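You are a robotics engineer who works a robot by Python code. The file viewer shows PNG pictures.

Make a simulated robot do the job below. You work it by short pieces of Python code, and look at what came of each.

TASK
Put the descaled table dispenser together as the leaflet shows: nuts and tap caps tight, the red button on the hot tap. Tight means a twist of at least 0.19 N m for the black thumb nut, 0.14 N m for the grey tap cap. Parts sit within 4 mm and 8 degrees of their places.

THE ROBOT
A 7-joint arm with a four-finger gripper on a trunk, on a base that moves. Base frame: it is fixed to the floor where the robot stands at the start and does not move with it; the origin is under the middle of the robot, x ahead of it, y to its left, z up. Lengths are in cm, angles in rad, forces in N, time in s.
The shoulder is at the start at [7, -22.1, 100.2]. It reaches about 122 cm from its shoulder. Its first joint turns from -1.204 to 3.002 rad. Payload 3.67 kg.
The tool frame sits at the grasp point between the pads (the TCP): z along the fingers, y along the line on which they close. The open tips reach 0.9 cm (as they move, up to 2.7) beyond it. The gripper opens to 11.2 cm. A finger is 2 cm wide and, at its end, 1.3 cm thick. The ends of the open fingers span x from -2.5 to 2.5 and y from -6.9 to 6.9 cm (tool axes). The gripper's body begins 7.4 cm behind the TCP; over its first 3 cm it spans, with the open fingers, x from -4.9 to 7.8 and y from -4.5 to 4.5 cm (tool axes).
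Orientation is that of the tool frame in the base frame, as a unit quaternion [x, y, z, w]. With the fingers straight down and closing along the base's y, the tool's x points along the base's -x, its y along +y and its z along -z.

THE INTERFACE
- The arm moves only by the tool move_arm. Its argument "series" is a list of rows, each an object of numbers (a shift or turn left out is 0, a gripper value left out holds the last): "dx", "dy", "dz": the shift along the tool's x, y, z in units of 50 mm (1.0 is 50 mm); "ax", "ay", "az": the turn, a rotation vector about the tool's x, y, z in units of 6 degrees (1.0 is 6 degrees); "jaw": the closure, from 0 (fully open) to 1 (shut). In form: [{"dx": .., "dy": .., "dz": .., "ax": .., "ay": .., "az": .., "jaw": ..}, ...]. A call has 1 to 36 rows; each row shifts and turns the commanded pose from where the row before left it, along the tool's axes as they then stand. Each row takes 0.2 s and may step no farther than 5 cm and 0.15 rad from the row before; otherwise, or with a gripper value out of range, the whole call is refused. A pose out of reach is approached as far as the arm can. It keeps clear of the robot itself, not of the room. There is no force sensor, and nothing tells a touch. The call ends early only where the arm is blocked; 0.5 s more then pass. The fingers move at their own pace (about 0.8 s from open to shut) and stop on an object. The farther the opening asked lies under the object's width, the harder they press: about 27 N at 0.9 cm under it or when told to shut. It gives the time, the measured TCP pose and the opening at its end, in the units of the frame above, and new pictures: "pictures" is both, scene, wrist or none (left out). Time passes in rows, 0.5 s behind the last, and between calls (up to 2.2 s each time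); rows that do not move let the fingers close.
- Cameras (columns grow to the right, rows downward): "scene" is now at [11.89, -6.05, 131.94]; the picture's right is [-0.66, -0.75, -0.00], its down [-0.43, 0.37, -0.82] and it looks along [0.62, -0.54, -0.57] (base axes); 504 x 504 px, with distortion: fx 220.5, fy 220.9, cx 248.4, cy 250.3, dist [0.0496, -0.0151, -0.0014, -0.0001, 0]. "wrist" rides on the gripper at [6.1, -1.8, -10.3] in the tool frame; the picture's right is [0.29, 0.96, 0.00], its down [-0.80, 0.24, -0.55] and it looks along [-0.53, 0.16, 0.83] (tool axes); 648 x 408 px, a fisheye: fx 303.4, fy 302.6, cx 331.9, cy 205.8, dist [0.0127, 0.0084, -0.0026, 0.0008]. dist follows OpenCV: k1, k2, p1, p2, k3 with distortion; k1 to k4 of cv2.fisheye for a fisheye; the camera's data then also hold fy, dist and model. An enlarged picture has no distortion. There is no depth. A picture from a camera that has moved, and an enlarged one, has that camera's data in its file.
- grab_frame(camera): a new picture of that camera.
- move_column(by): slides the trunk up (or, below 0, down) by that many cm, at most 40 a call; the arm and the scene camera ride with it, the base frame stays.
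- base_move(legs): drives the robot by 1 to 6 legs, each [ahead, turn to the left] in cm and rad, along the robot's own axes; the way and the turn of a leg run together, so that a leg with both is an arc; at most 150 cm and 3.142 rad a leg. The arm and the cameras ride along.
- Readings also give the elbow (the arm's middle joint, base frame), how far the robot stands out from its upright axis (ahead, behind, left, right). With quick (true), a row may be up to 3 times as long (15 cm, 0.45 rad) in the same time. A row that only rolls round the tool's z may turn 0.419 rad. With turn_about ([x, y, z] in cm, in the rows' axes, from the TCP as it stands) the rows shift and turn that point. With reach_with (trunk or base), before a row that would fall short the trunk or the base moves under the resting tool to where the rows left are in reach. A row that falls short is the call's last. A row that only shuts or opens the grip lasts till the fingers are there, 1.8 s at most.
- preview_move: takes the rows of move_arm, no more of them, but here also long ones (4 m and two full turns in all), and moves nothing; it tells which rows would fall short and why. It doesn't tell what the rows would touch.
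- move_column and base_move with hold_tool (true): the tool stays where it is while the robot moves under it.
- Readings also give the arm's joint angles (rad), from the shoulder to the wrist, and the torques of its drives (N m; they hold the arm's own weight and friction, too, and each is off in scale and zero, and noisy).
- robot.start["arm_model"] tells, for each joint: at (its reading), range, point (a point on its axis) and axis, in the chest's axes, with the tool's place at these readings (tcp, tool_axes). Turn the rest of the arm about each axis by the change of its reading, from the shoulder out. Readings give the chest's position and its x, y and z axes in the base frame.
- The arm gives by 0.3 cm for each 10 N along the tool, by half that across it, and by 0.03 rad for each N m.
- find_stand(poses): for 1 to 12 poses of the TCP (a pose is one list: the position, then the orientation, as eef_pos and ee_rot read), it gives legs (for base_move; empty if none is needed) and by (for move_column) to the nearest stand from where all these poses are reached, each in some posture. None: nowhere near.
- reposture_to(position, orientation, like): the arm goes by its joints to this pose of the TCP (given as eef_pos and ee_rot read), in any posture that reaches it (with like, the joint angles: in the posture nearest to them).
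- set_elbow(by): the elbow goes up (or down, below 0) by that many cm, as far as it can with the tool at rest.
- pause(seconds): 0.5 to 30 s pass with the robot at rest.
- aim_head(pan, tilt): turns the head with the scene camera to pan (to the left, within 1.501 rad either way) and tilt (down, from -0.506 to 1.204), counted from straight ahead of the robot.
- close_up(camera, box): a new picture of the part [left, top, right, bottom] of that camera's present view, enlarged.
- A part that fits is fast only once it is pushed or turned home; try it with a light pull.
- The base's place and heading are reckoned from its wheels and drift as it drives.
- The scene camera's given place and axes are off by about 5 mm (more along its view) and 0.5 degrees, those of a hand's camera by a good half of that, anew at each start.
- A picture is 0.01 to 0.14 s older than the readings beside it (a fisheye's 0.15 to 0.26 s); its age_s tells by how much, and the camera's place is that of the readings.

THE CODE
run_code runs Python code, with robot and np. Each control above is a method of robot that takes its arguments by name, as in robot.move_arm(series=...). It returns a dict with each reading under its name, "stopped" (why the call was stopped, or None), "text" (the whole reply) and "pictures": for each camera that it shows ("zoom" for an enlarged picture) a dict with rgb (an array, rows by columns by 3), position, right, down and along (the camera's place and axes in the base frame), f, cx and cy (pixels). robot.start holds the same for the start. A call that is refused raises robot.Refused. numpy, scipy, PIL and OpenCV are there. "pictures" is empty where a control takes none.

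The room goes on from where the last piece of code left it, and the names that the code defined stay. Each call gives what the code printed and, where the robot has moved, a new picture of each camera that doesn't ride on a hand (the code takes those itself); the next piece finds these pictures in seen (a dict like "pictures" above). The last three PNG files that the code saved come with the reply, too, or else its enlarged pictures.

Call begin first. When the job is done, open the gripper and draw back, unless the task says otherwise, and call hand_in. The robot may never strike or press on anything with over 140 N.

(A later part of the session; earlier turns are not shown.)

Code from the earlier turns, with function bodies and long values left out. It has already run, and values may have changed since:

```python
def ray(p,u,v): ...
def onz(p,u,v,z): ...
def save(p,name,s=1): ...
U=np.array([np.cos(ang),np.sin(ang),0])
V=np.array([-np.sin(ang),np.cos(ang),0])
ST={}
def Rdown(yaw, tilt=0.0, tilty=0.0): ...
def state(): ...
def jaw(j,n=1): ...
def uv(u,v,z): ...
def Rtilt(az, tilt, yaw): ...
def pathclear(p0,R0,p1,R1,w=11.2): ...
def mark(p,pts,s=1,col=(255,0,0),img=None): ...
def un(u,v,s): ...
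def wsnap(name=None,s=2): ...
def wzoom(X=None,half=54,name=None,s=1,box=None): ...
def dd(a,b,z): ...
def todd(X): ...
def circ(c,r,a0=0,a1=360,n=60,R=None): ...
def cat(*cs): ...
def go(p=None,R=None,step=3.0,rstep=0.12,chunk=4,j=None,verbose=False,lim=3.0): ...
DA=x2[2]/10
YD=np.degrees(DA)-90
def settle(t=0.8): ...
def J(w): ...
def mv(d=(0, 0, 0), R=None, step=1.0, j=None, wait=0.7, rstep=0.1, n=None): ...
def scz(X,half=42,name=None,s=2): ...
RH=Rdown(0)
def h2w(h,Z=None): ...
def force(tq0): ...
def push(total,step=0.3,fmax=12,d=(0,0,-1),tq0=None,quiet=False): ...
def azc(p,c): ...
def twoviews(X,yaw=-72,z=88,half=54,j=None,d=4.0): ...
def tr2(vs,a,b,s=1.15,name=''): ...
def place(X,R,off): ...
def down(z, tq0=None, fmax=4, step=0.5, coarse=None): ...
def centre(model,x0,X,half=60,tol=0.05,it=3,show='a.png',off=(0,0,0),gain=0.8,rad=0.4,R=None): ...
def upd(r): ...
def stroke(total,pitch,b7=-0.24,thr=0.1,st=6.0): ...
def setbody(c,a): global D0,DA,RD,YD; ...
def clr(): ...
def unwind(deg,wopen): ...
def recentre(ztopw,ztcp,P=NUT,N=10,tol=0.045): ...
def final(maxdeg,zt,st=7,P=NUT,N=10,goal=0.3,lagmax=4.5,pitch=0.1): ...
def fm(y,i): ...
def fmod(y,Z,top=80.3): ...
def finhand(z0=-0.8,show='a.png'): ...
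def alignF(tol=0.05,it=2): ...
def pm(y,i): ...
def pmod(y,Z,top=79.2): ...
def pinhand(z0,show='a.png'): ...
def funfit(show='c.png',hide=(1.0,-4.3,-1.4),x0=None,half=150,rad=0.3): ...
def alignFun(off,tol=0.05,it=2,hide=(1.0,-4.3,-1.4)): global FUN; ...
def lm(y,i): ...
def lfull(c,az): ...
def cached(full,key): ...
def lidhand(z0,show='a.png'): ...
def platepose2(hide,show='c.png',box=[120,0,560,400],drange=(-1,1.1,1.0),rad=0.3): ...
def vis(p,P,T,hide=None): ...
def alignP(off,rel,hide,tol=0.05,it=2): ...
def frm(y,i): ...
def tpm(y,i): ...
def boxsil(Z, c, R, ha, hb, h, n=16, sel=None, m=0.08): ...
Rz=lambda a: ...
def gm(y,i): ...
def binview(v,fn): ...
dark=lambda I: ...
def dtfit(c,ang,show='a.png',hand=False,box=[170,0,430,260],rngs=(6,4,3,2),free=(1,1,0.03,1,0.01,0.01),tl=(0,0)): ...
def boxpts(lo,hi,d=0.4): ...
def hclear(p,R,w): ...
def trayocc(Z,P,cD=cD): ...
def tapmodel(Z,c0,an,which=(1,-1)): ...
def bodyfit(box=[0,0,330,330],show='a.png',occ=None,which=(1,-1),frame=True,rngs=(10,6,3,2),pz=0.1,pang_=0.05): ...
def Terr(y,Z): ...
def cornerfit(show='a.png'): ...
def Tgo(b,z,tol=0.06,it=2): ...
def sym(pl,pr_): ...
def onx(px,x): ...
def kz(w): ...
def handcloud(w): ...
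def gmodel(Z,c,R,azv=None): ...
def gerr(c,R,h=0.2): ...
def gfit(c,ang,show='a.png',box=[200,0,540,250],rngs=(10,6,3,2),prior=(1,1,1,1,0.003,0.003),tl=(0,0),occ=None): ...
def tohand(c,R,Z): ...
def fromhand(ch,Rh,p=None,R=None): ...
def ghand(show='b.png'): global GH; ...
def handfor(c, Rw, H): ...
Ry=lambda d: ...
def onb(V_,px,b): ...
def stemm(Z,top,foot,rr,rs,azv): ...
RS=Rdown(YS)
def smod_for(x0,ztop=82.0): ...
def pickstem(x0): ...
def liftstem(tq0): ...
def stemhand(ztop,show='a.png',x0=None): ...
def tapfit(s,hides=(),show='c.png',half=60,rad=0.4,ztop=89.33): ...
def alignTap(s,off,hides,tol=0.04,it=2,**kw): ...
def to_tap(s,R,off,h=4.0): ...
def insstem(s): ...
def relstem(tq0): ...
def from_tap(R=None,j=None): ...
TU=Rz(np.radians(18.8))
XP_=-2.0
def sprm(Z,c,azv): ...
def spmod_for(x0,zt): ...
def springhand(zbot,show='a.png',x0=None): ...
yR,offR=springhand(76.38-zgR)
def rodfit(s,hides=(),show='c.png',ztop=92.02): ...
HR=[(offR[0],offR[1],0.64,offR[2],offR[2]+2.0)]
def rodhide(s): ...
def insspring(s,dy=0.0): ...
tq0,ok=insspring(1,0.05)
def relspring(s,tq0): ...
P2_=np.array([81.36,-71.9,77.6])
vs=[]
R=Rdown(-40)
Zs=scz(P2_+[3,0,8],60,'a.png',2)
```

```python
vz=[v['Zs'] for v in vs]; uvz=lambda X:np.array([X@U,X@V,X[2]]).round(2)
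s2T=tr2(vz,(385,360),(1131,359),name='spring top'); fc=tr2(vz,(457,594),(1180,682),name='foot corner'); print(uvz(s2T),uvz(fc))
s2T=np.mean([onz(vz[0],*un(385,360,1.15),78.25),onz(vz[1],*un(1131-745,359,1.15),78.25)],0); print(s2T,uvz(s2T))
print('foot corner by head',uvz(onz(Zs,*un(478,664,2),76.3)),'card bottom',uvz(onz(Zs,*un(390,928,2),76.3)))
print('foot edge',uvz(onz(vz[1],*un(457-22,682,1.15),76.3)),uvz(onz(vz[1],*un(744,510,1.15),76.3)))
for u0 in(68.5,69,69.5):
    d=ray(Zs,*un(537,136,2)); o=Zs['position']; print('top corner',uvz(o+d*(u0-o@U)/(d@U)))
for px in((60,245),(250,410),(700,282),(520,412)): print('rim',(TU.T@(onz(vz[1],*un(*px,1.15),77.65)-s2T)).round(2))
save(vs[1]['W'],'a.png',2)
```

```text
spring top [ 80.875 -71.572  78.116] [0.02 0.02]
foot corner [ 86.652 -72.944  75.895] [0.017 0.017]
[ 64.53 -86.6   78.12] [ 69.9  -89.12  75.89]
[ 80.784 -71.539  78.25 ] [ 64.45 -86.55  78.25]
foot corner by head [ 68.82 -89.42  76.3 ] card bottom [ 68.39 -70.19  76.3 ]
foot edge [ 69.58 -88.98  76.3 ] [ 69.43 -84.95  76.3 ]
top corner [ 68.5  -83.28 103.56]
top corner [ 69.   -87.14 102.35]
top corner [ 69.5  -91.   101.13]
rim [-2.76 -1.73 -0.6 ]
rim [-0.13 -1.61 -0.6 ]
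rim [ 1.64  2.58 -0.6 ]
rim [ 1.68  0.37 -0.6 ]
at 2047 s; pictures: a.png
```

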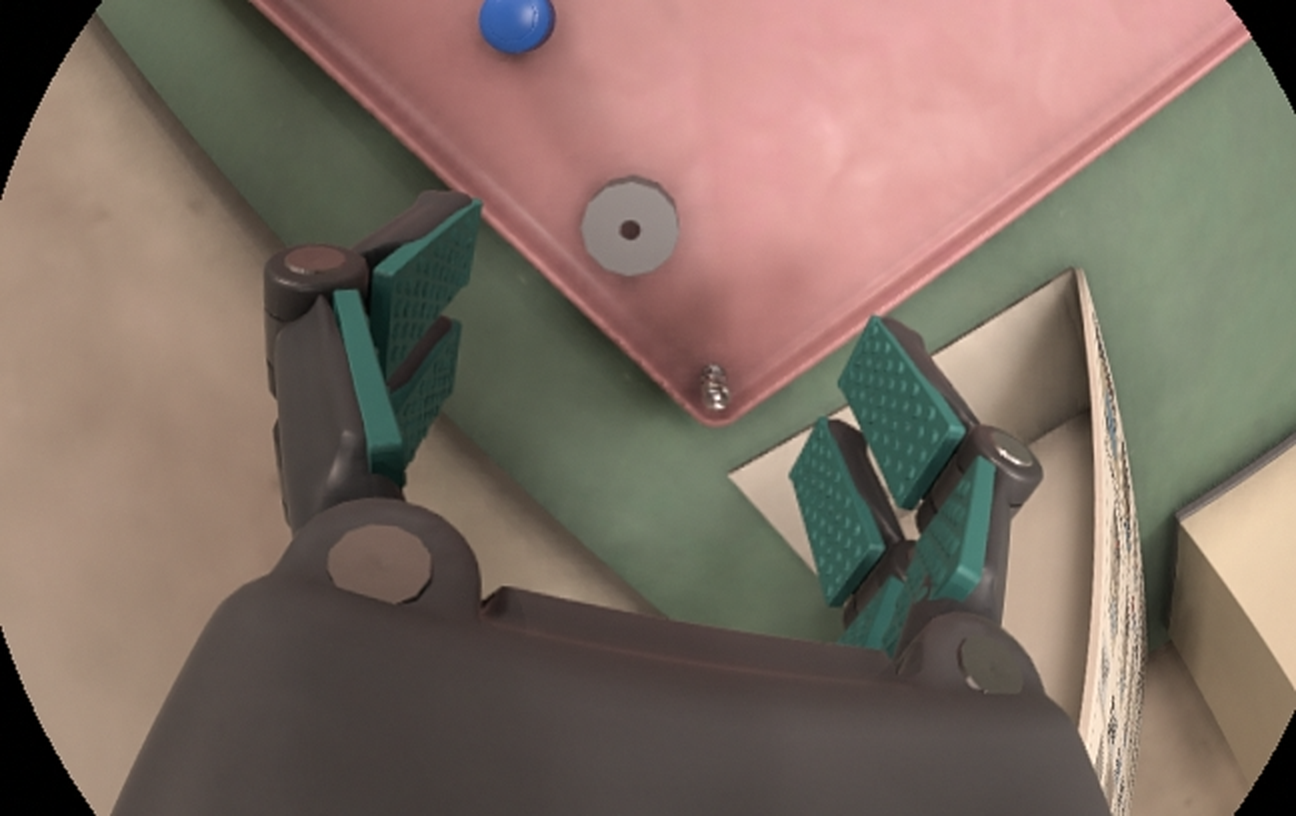

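```python
print('wall',uvz(onz(vs[0],*un(60,205,1.15),76)),uvz(onz(vs[0],*un(255,372,1.15),76)))
RP2=Rtilt(18.8,7,108.8); GP=np.array([XP_,0,-2.5])
def leafclr(p,R,w):
    Q=np.vstack([p+handcloud(w)@RH@R.T]); Q=np.c_[Q@U,Q@V,Q[:,2]]; E=np.array([(69.0,v_,z) for t in np.linspace(0,1,60) for v_,z in[(-70-14.5*t,76.3+27.3*t)]])
    d=np.linalg.norm(Q[:,None]-E[None],axis=2).min(); b=p-R[:,2]*22.25; b=np.array([b@U,b@V,b[2]])
    return dict(hand=round(d,1),ball=round(np.linalg.norm(E-b,axis=1).min()-5.5,1),vmin=round(Q[:,1].min(),1),umax=round(Q[:,0].max(),1))
pP=place([*s2T[:2],77.92],RP2,GP); print(pP,leafclr(pP,RP2,2.3),leafclr(pP+[0,0,3],RP2,2.3))
go(uv(52,-78,92),j=J(2.6)); go(R=Rdown(35)); go(R=RP2); go(pP+[0,0,4]-6*U); go(pP+[0,0,2.2],step=1.5); settle(); state(); print(clr())
x=centre(spmod_for(s2T[:2],78.3),s2T[:2],[*s2T[:2],77.8],half=34,tol=0.07,it=0,off=GP,show='b.png',rad=0.4); W=wsnap('c.png',2)
```

```text
wall [ 57.93 -98.01  76.  ] [ 71.78 -97.93  76.  ]
[ 79.851 -69.744  80.401] {'hand': np.float64(3.5), 'ball': np.float64(2.3), 'vmin': np.float64(-93.0), 'umax': np.float64(67.5)} {'hand': np.float64(3.2), 'ball': np.float64(2.5), 'vmin': np.float64(-93.0), 'umax': np.float64(67.5)}
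Traceback (most recent call last):
  File "code187", line 8, in <module>
    go(uv(52,-78,92),j=J(2.6)); go(R=Rdown(35)); go(R=RP2); go(pP+[0,0,4]-6*U); go(pP+[0,0,2.2],step=1.5); settle(); state(); print(clr())
                                                                                ~~^^^^^^^^^^^^^^^^^^^^^^^
  File "code32", line 16, in go
    if c<lim: raise RuntimeError('arm near something %.1f'%c)
              ^^^^^^^^^^^^^^^^^^^^^^^^^^^^^^^^^^^^^^^^^^^^^^^
RuntimeError: arm near something 2.0
at 2059 s; pictures: scene
```

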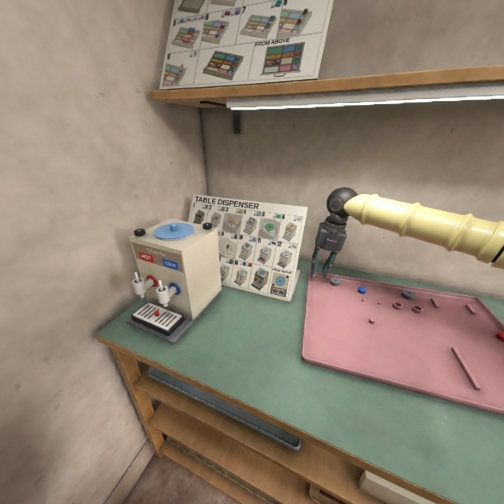

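```python
settle(); state(); print(ST['p']-(pP+[0,0,2.2]),leafclr(ST['p'],ST['R'],2.6))
mv(pP+[0,0,2.2]-ST['p'],RP2)
x=centre(spmod_for(s2T[:2],78.3),s2T[:2],[*s2T[:2],77.8],half=34,tol=0.07,it=0,off=GP,show='b.png',rad=0.4); W=wsnap('c.png',2); Zs=scz(ST['p']+[0,0,11],60,'a.png',2)
```

```text
t 2059.3 p [ 78.63 -70.01  82.93] yaw 108.83 zaxis [ 0.118  0.041 -0.992] w 2.6 
  q [ 1.824  0.716  1.452  1.587 -1.319 -1.511 -2.1  ] tq [46.76 -3.59 19.02 -5.2   0.19  0.36 -0.25] elbow [30.04, -57.88, 101.89] chest [53.84, 9.68, 92.0]
[-1.221 -0.266  0.329] {'hand': np.float64(4.5), 'ball': np.float64(3.7), 'vmin': np.float64(-93.0), 'umax': np.float64(66.3)}
   at [ 80.848 -71.746] score 0.64 err [ 0.039 -0.357] TP [ 79.869 -69.596  82.521] tilt [117.6  40. ]
at 2061 s; pictures: scene, b.png, c.png, a.png
```

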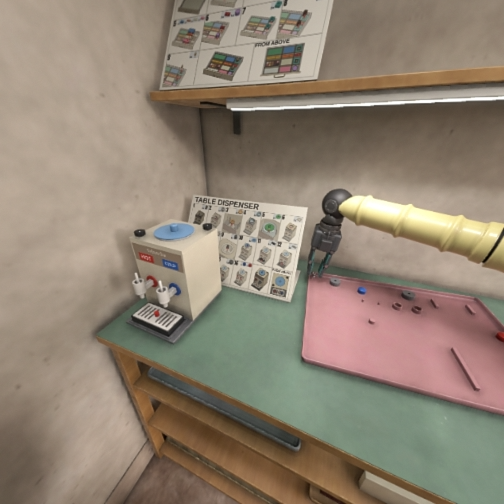

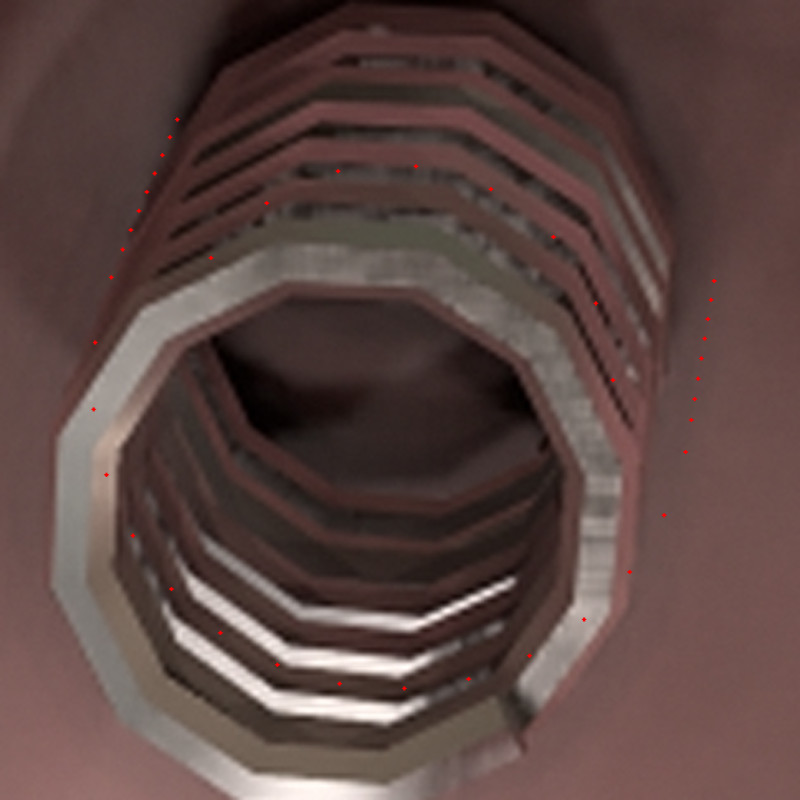

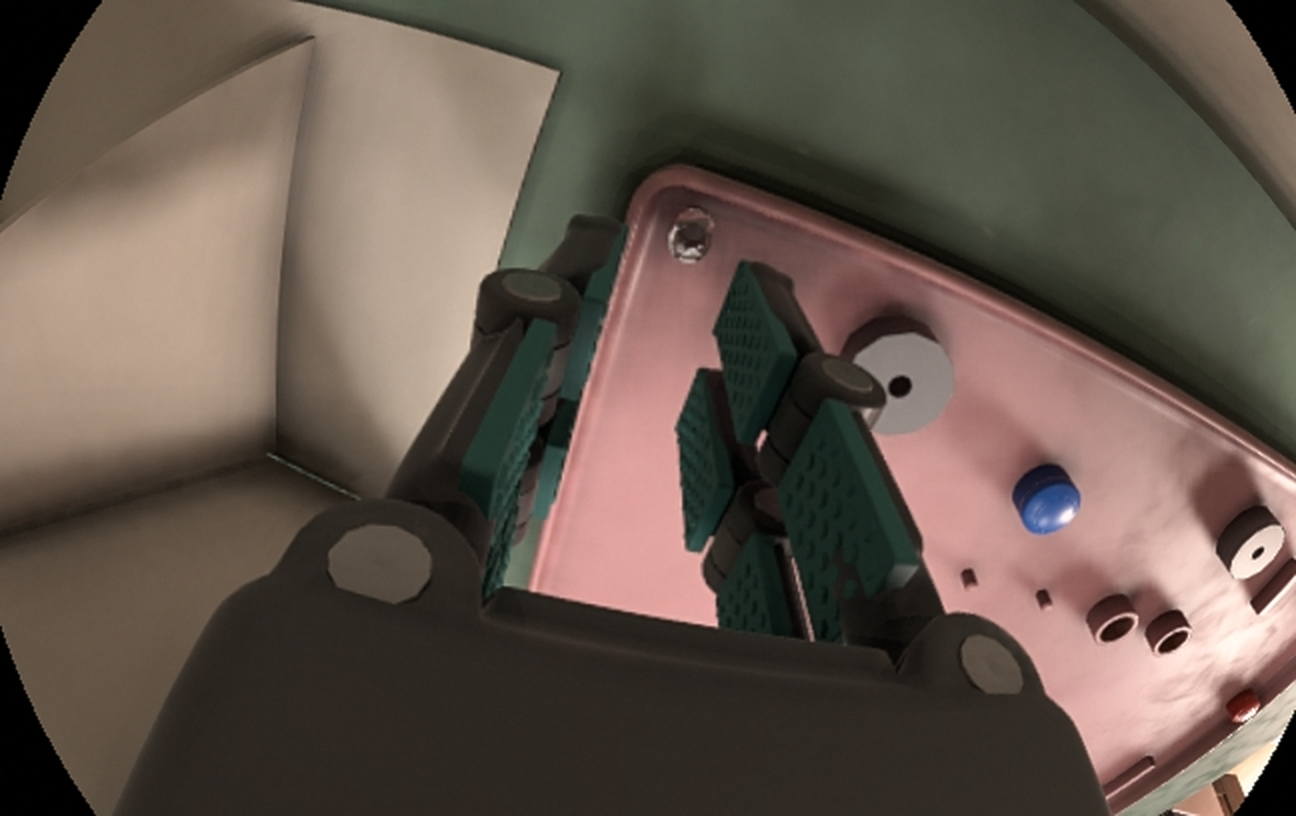

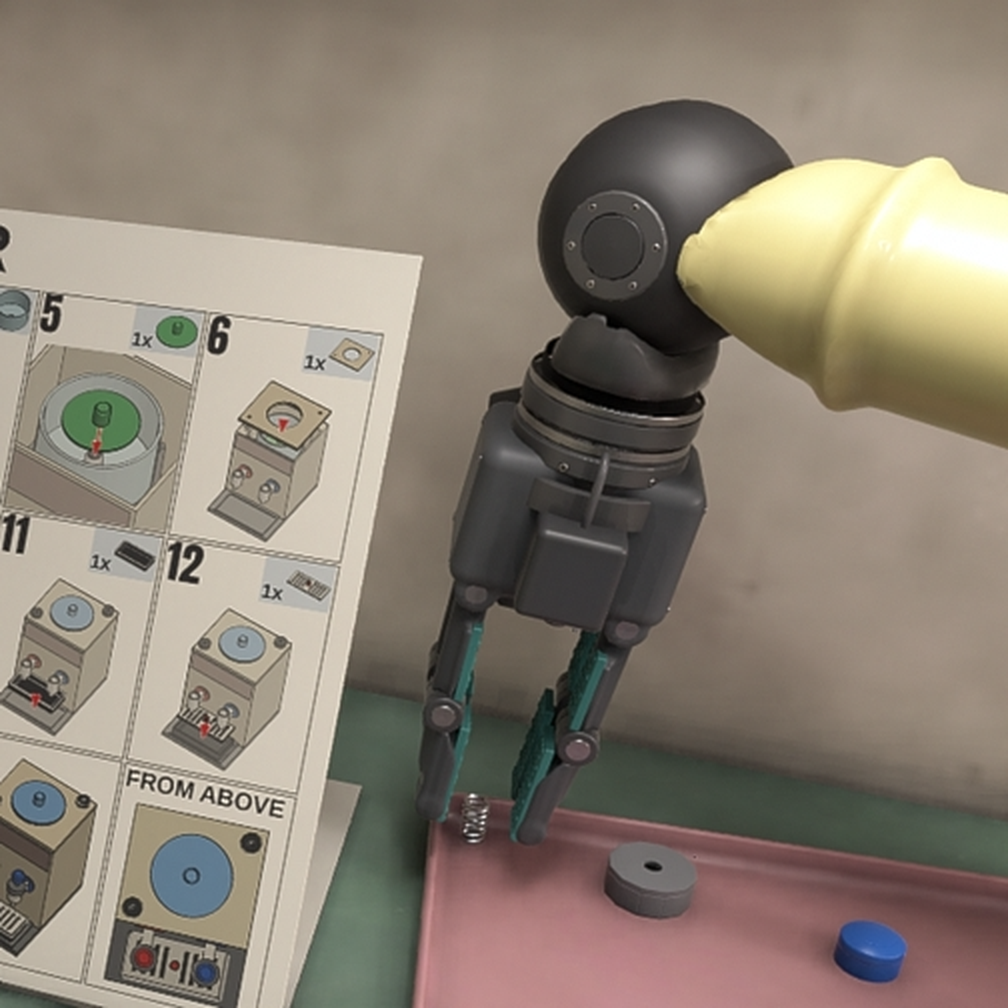

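```python
RP2=Rtilt(18.8,4,108.8); S2=np.array([80.81,-71.53])
mv(place([*S2,78.03+1.0],RP2,GP)-ST['p'],RP2,step=0.5,j=J(2.2)); print(leafclr(ST['p'],ST['R'],2.2))
def showspring(c,name):
    W=wsnap(); Z=wzoom([*c,77.9],36); P=cat(circ([*c,78.24],0.49,n=24),circ([*c,76.45],0.565,azc(Z,c)-70,azc(Z,c)+70,10))[0]
    im=mark(Z,P,1.6); save(mark(Z,[h2w(GP,Z)*[1,1,0]+[0,0,78.24]],1.6,(0,255,0),im),name); return Z
Z=showspring(S2,'b.png'); print(h2w(GP,Z))
```

```text
{'hand': np.float64(2.5), 'ball': np.float64(0.9), 'vmin': np.float64(-93.0), 'umax': np.float64(68.2)}
[ 80.817 -71.574  79.057]
at 2062 s; pictures: scene, b.png
```

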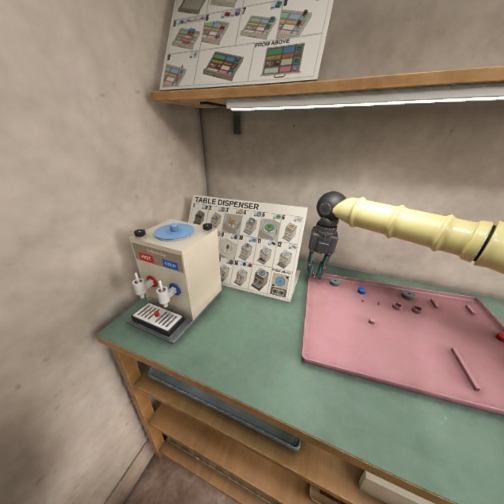

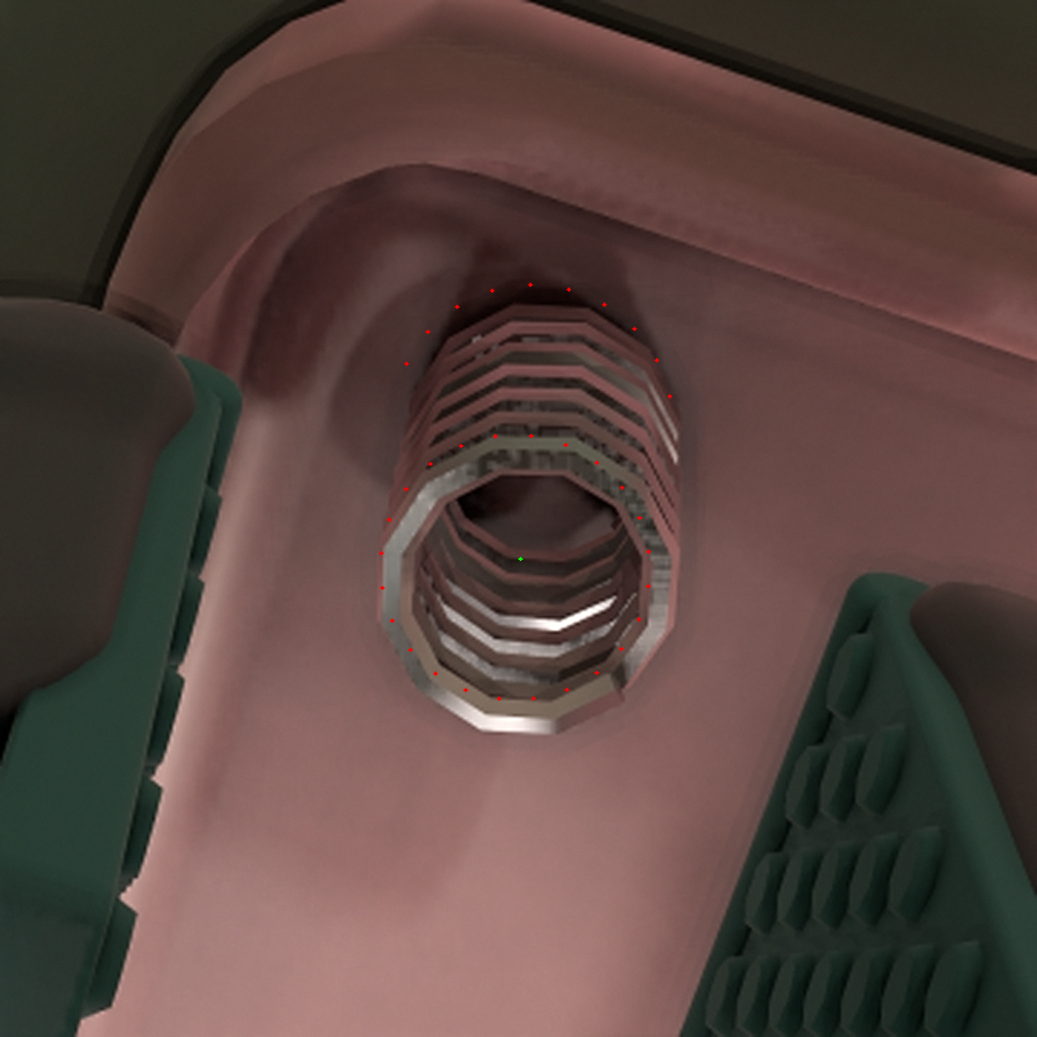

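```python
mv(ST['R']@RH.T@[0.09,0.03,0]*[1,1,0]); tq0=down(ST['p'][2]-1.02,step=0.26,fmax=2.5); Z=showspring(S2+[-0.05,0.05],'a.png'); print(h2w(GP,Z),force(tq0)[:3])
jaw(J(1.6)); settle(0.5); jaw(J(1.25)); jaw(J(0.6)); settle(0.7); W=wsnap(); zgR=h2w([XP_,0,-4.2],W)[2]+4.2; print(ST['w'],force(tq0)[:3],zgR)
mv(-ST['R'][:,2]*2.0,step=0.4); mv(-4*U+[0,0,2]); yR,offR=springhand(76.38-zgR+0.03,'b.png'); Zs=scz(h2w([XP_,0,-3]),14,'c.png',2); print(ST['w'],offR)
```

```text
[ 80.831 -71.588  78.126] [-0.333 -0.039  0.157]
1.09 [-0.281  0.115  0.025] 80.63847738558762
fit [-1.956  0.001 -1.945  0.001] n 27 med|r| 0.52 inl 0.81 
1.09 [-1.945  0.001 -4.228]
at 2075 s; pictures: scene, a.png, b.png, c.png
```

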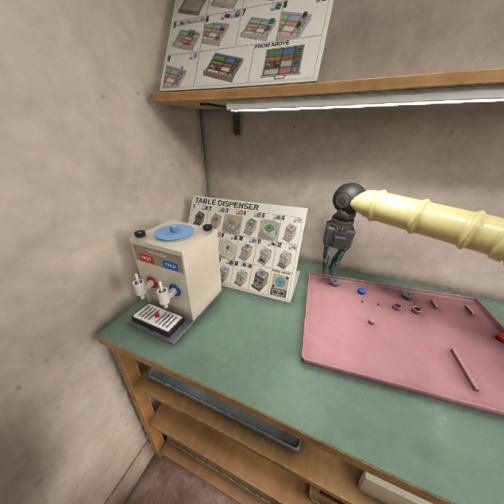

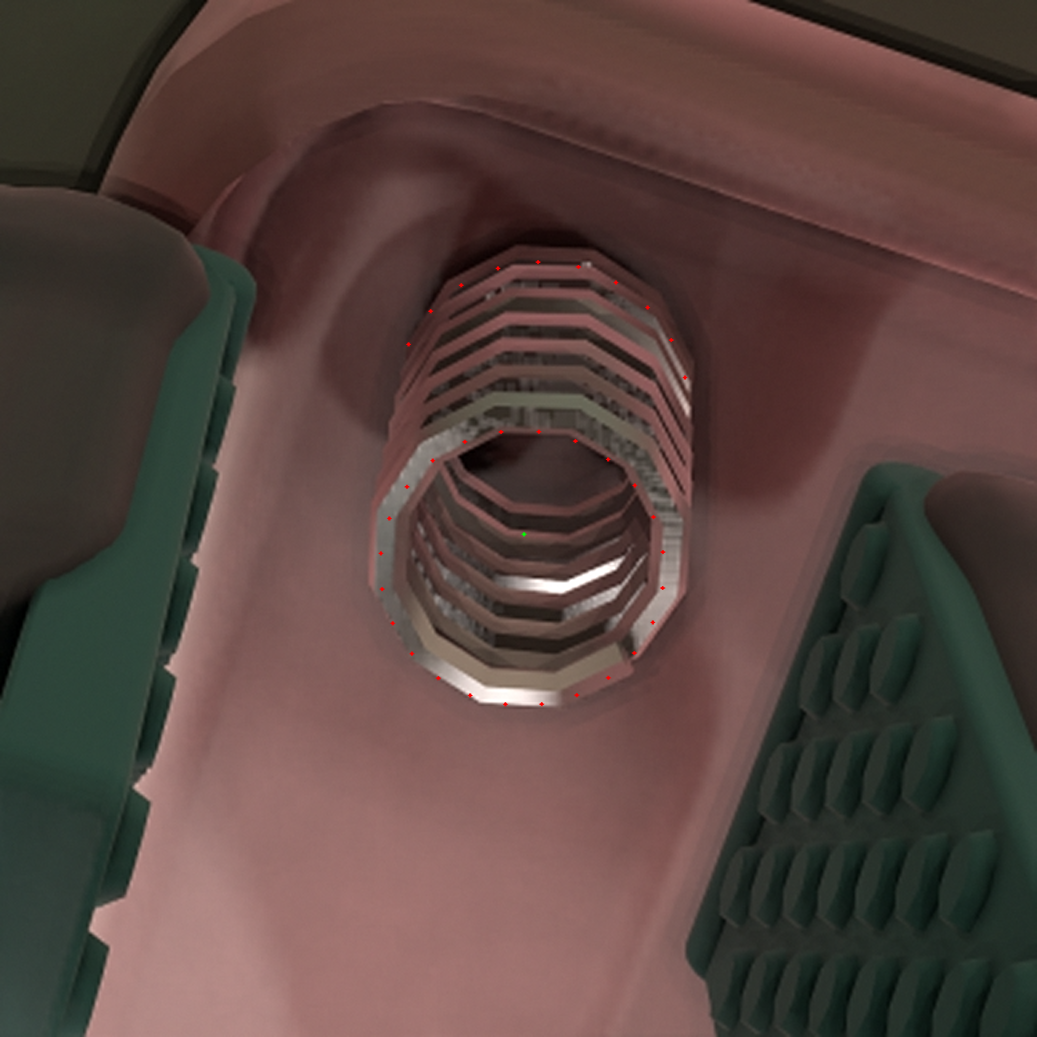

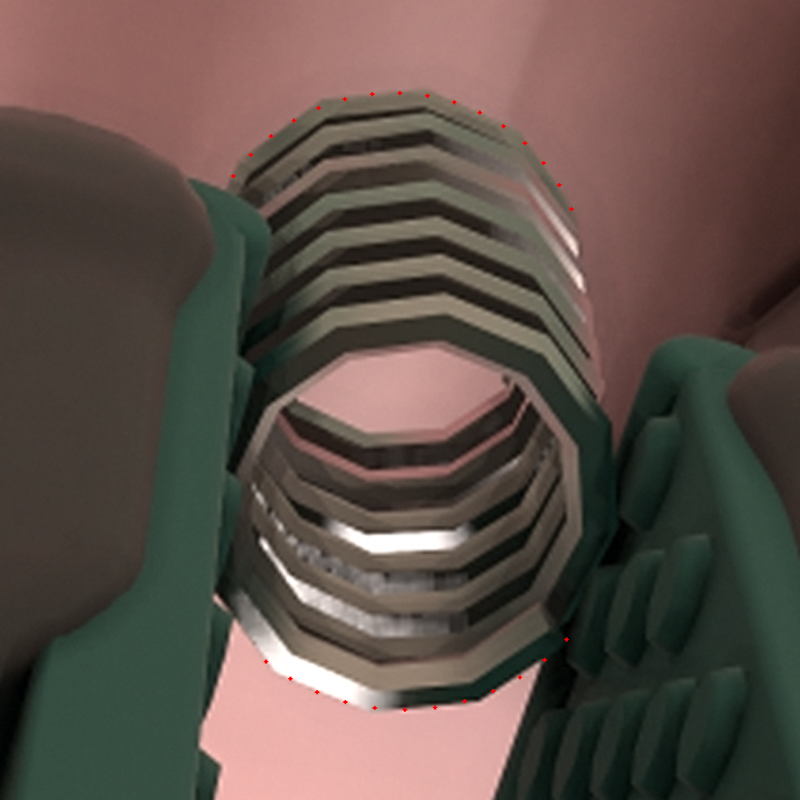

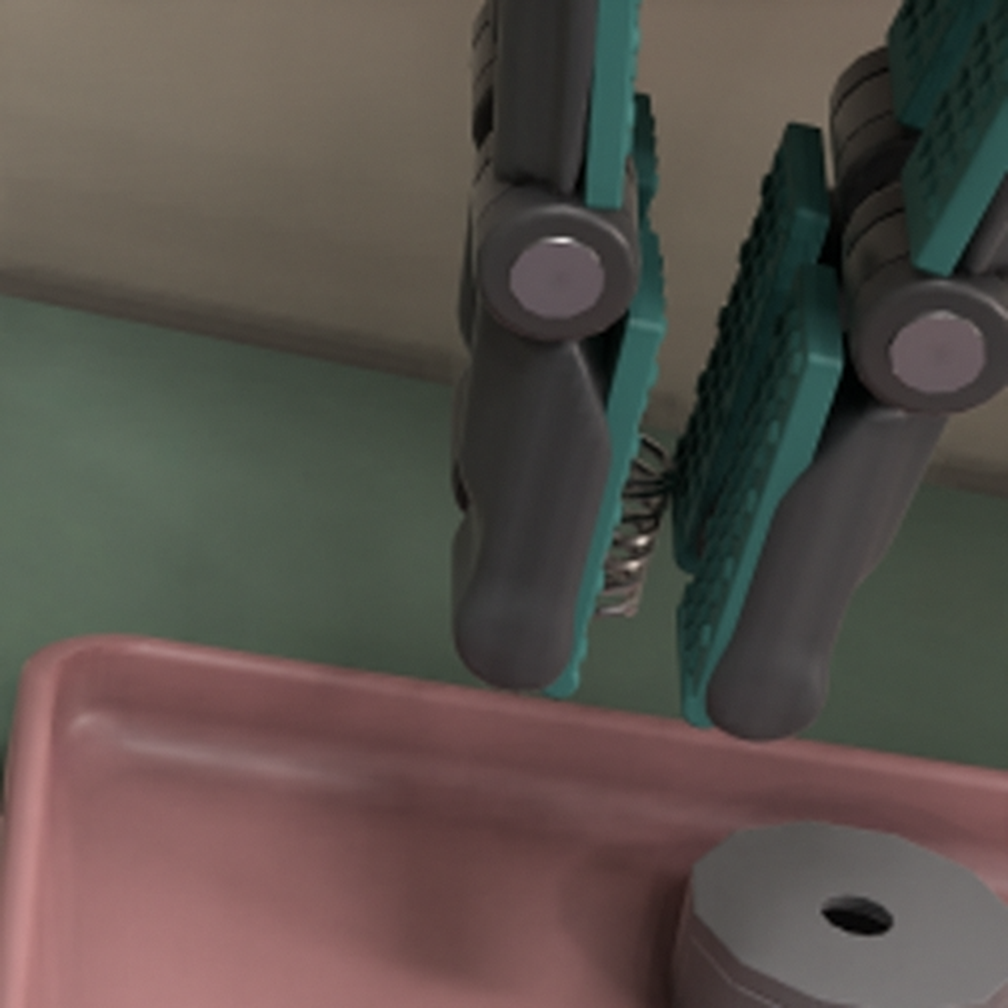

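```python
mv(-5*U+3*V+[0,0,3]); go(uv(52,-76,93),Rdown(90)); go(R=RS)
to_tap(-1,RS,offR,2.7+2.5); upd(robot.aim_head(pan=0.55,tilt=0.5))
HR=[(offR[0],offR[1],0.64,offR[2],offR[2]+2.0)]
e=alignTap(-1,offR,HR+rodhide(-1),0.08,1,show='b.png'); y,sc,n,Z=rodfit(-1,HR); print('rod',todd(y),sc,n,'err',(y-h2w(offR,Z))); print(springhand(offR[2],'a.png',x0=yR))
```

```text
tap [-3.975 11.536 89.292] 0.79 76 err [-0.23  0.  ] part above top 5.28 tilt [-1.2 -0.7]
tap [-3.976 11.551 89.326] 0.84 76 err [-0.135 -0.018] part above top 5.40 tilt [-0.3 -0.4]
rod [-3.94  11.547 92.02 ] 0.6964914370741627 42 err [-0.099 -0.015 -2.702]
fit [-1.955  0.005 -1.945 -0.001] n 27 med|r| 0.53 inl 0.74 
(array([-1.955,  0.005, -1.945, -0.001]), array([-1.945, -0.001, -4.228]))
at 2094 s; pictures: scene, b.png, c.png, a.png
```

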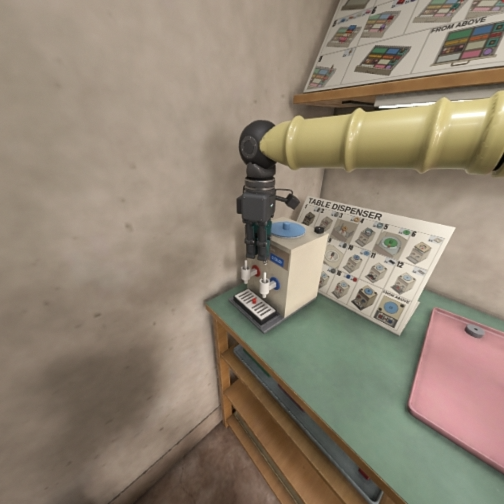

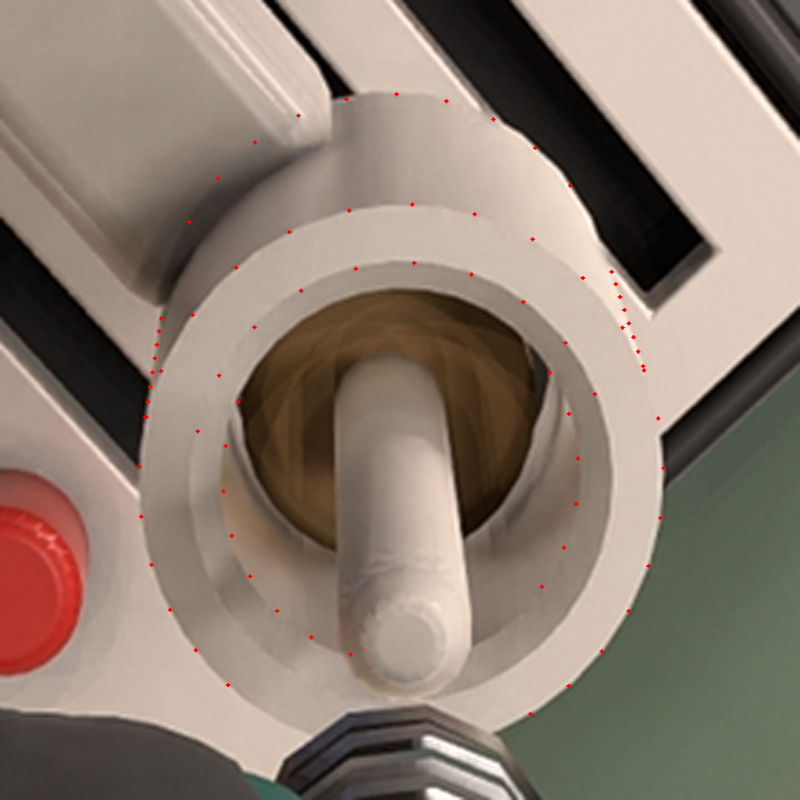

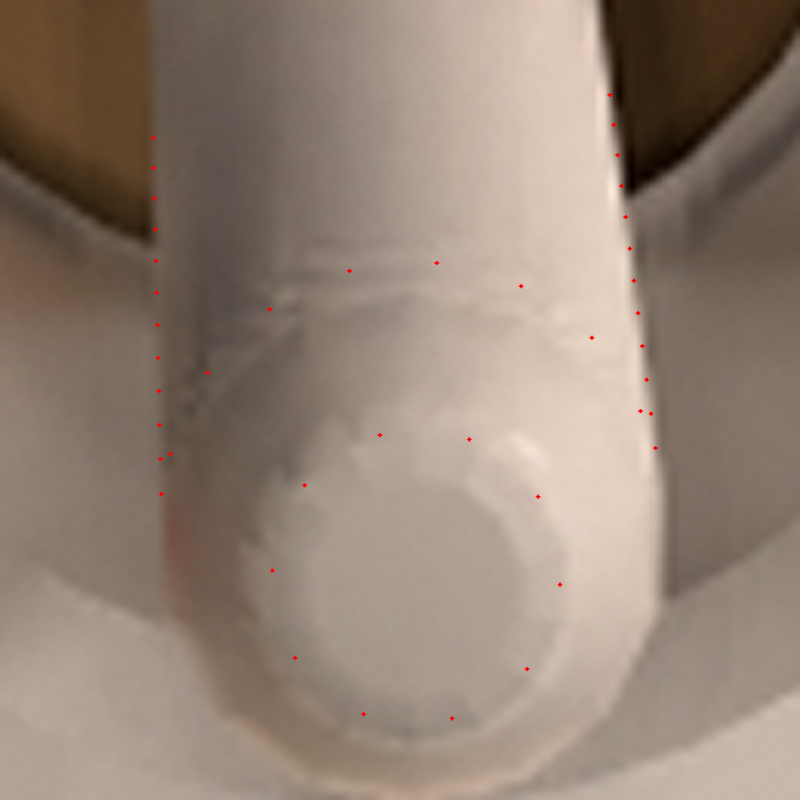

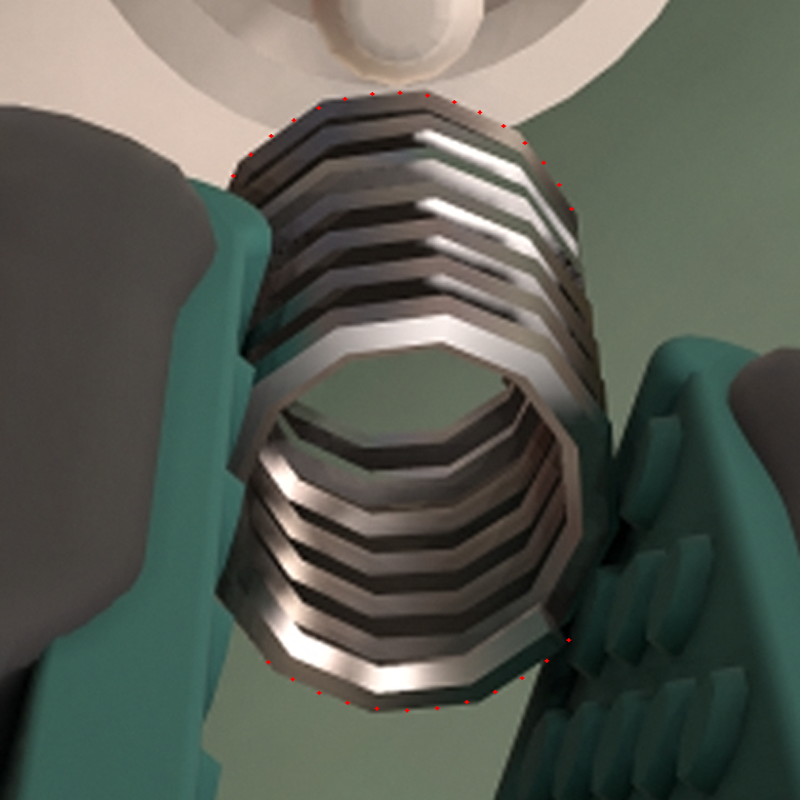

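```python
offR=offR-[0.04,0,0]
tq0,ok=insspring(-1,-0.04); Zs=scz(dd(-4,11.46,91.5),16,'b.png',2)
import shutil; shutil.copy('c.png','a.png')
if ok: relspring(-1,tq0)
```

```text
tap [-3.996 11.586 89.312] 0.77 64 err [ 0.01 -0.02] part above top 3.03 tilt [-0.9 -0.2]
on the rod [-0.4  0.2  0.3] 91.09526682181297
{'hot': 1.75, 'cold': 0.12, 'body': 0.78, 'nut': 5.14, 'lid': 2.95, 'zmin': 89.51}
[-0.2  0.8  0.2] [105.63 -25.2   92.46] spring bottom 88.23526682181297
at 2126 s; pictures: scene, b.png, a.png, c.png
```

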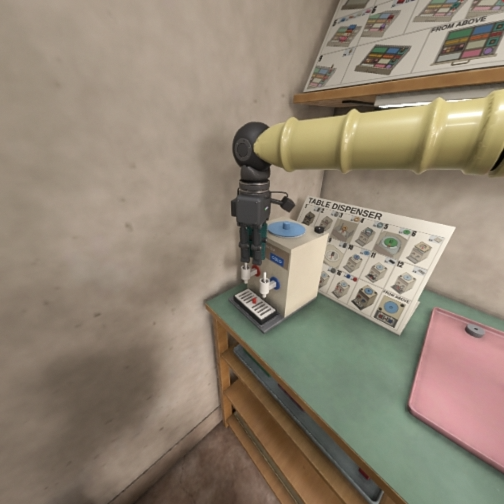

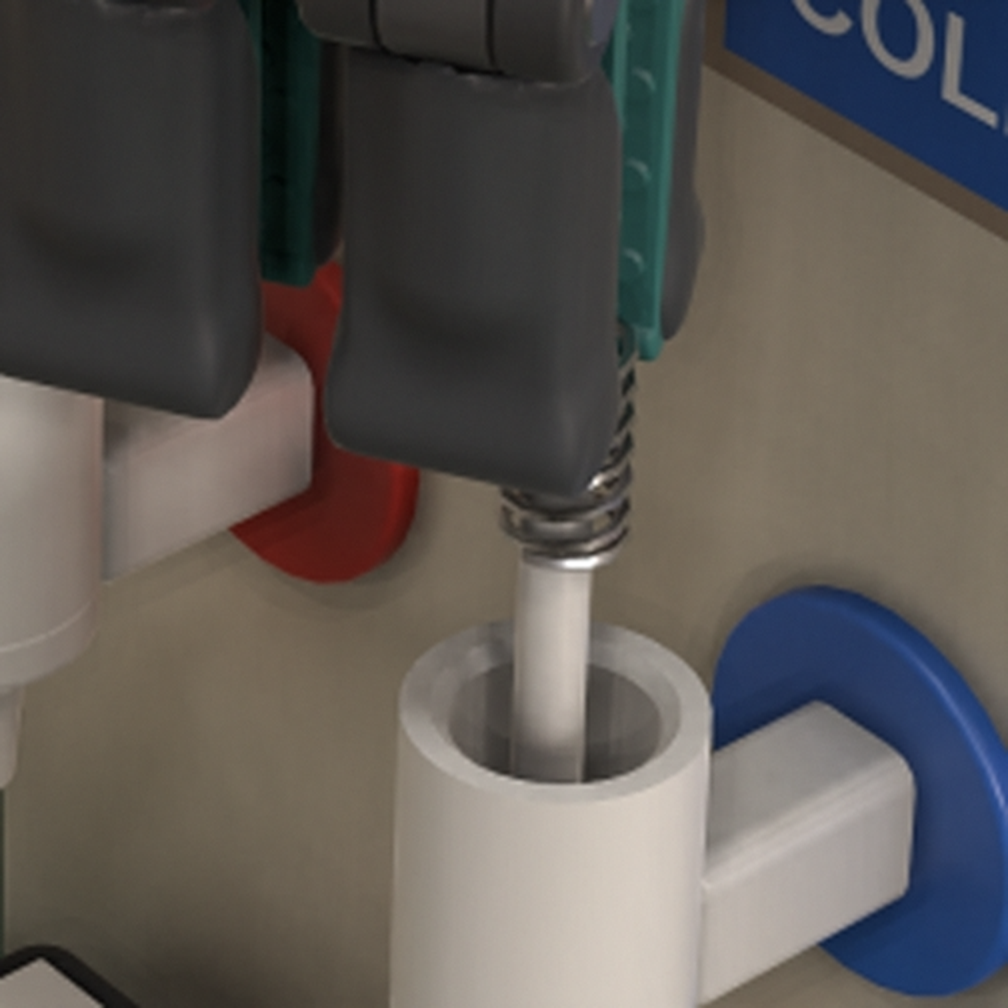

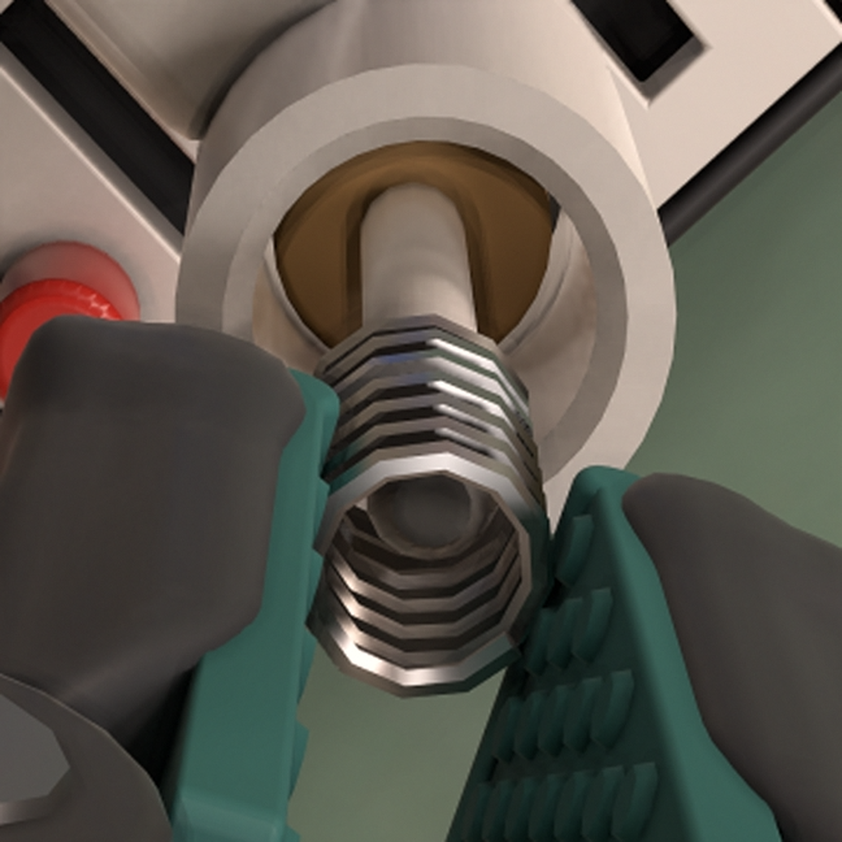

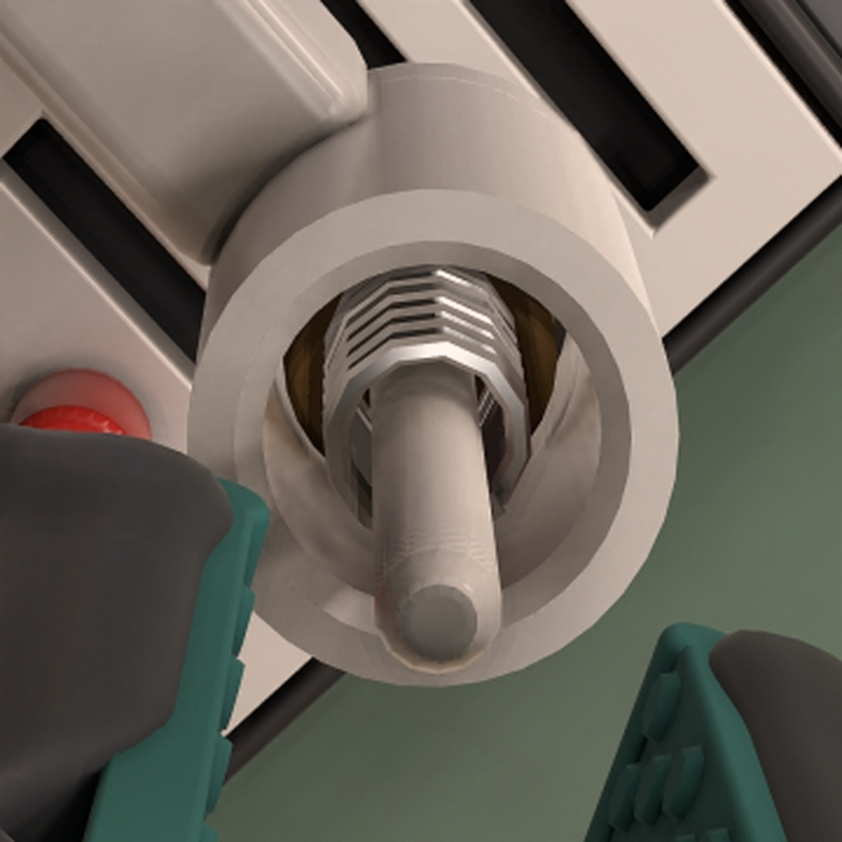

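```python
from_tap(R=Rdown(-30),j=J(8)); go(uv(54,-76,94),Rdown(-72)); CA=np.array([73.2,-71.8,77.4])
vs=twoviews(CA,z=85,half=54,d=4,j=J(9)); save(np.hstack([v['rgb'] for v in vs]),'c.png',1.15)
upd(robot.aim_head(pan=0.0,tilt=0.55)); go(uv(48,-74,92)); Zs=scz(CA,12,'a.png',2)
for s in(1,-1):
    for th in(-24,-20,-16,16,20,24):
        R=Rdown(YD+th); print(s,th,[{k:v for k,v in hclear(dd(4*s,11.46,91.75),R,w_).items() if k in('body','nut')} for w_ in(3.4,4.1)])
```

```text
Traceback (most recent call last):
  File "code193", line 2, in <module>
    vs=twoviews(CA,z=85,half=54,d=4,j=J(9)); save(np.hstack([v['rgb'] for v in vs]),'c.png',1.15)
  File "code46", line 13, in twoviews
    go(p,R,j=j); settle(); W=wsnap(); vs.append(wzoom(X,half)); vs[-1]['W']=W
    ~~^^^^^^^^^
  File "code32", line 16, in go
    if c<lim: raise RuntimeError('arm near something %.1f'%c)
              ^^^^^^^^^^^^^^^^^^^^^^^^^^^^^^^^^^^^^^^^^^^^^^^
RuntimeError: arm near something 2.0
at 2138 s; pictures: scene
```

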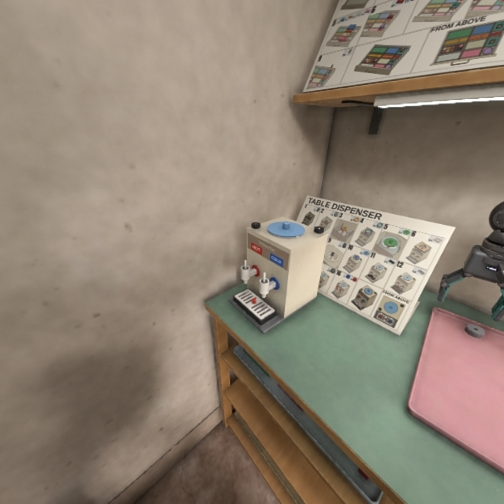

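```python
settle(); state(); print(leafclr(ST['p'],ST['R'],9)); CA=np.array([73.2,-71.8,77.4]); vs=[]
W=wsnap(); vs.append(wzoom(CA,54)); mv(-5*U+3.5*V+[0,0,85-ST['p'][2]],step=2); W=wsnap(); vs.append(wzoom(CA,54))
save(np.hstack([v['rgb'] for v in vs]),'c.png',1.15)
upd(robot.aim_head(pan=0.0,tilt=0.55)); go(uv(48,-76,92)); Zs=scz(CA,12,'a.png',2)
for s in(1,-1):
    for th in(-24,-20,-16,16,20,24):
        R=Rdown(YD+th); print(s,th,[{k:v for k,v in hclear(dd(4*s,11.46,91.75),R,w_).items() if k in('body','nut')} for w_ in(3.4,4.1)])
```

```text
t 2138.8 p [ 76.86 -71.42  85.1 ] yaw -71.86 zaxis [-0.005 -0.006 -1.   ] w 9.01 
  q [ 2.196  0.574  0.909  1.548 -1.04  -1.333  0.925] tq [ 45.39  -7.1   15.86 -10.52   0.05   0.2   -0.22] elbow [33.75, -52.61, 116.88] chest [53.67, 9.73, 92.21]
{'hand': np.float64(4.6), 'ball': np.float64(3.6), 'vmin': np.float64(-90.7), 'umax': np.float64(67.5)}
1 -24 [{'body': 0.07, 'nut': 0.08}, {'body': 0.0, 'nut': 0.08}]
1 -20 [{'body': 0.25, 'nut': 0.22}, {'body': 0.13, 'nut': 0.22}]
1 -16 [{'body': 0.35, 'nut': 0.31}, {'body': 0.35, 'nut': 0.31}]
1 16 [{'body': 0.35, 'nut': 0.06}, {'body': 0.35, 'nut': 0.06}]
1 20 [{'body': 0.25, 'nut': 0.1}, {'body': 0.13, 'nut': 0.1}]
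1 24 [{'body': 0.07, 'nut': 0.12}, {'body': 0.0, 'nut': 0.12}]
-1 -24 [{'body': 0.07, 'nut': 6.76}, {'body': 0.0, 'nut': 6.76}]
-1 -20 [{'body': 0.25, 'nut': 6.66}, {'body': 0.13, 'nut': 6.66}]
-1 -16 [{'body': 0.35, 'nut': 6.5}, {'body': 0.35, 'nut': 6.5}]
-1 16 [{'body': 0.35, 'nut': 5.77}, {'body': 0.35, 'nut': 5.77}]
-1 20 [{'body': 0.25, 'nut': 5.58}, {'body': 0.13, 'nut': 5.58}]
-1 24 [{'body': 0.07, 'nut': 5.43}, {'body': 0.0, 'nut': 5.43}]
at 2144 s; pictures: scene, c.png, a.png
```

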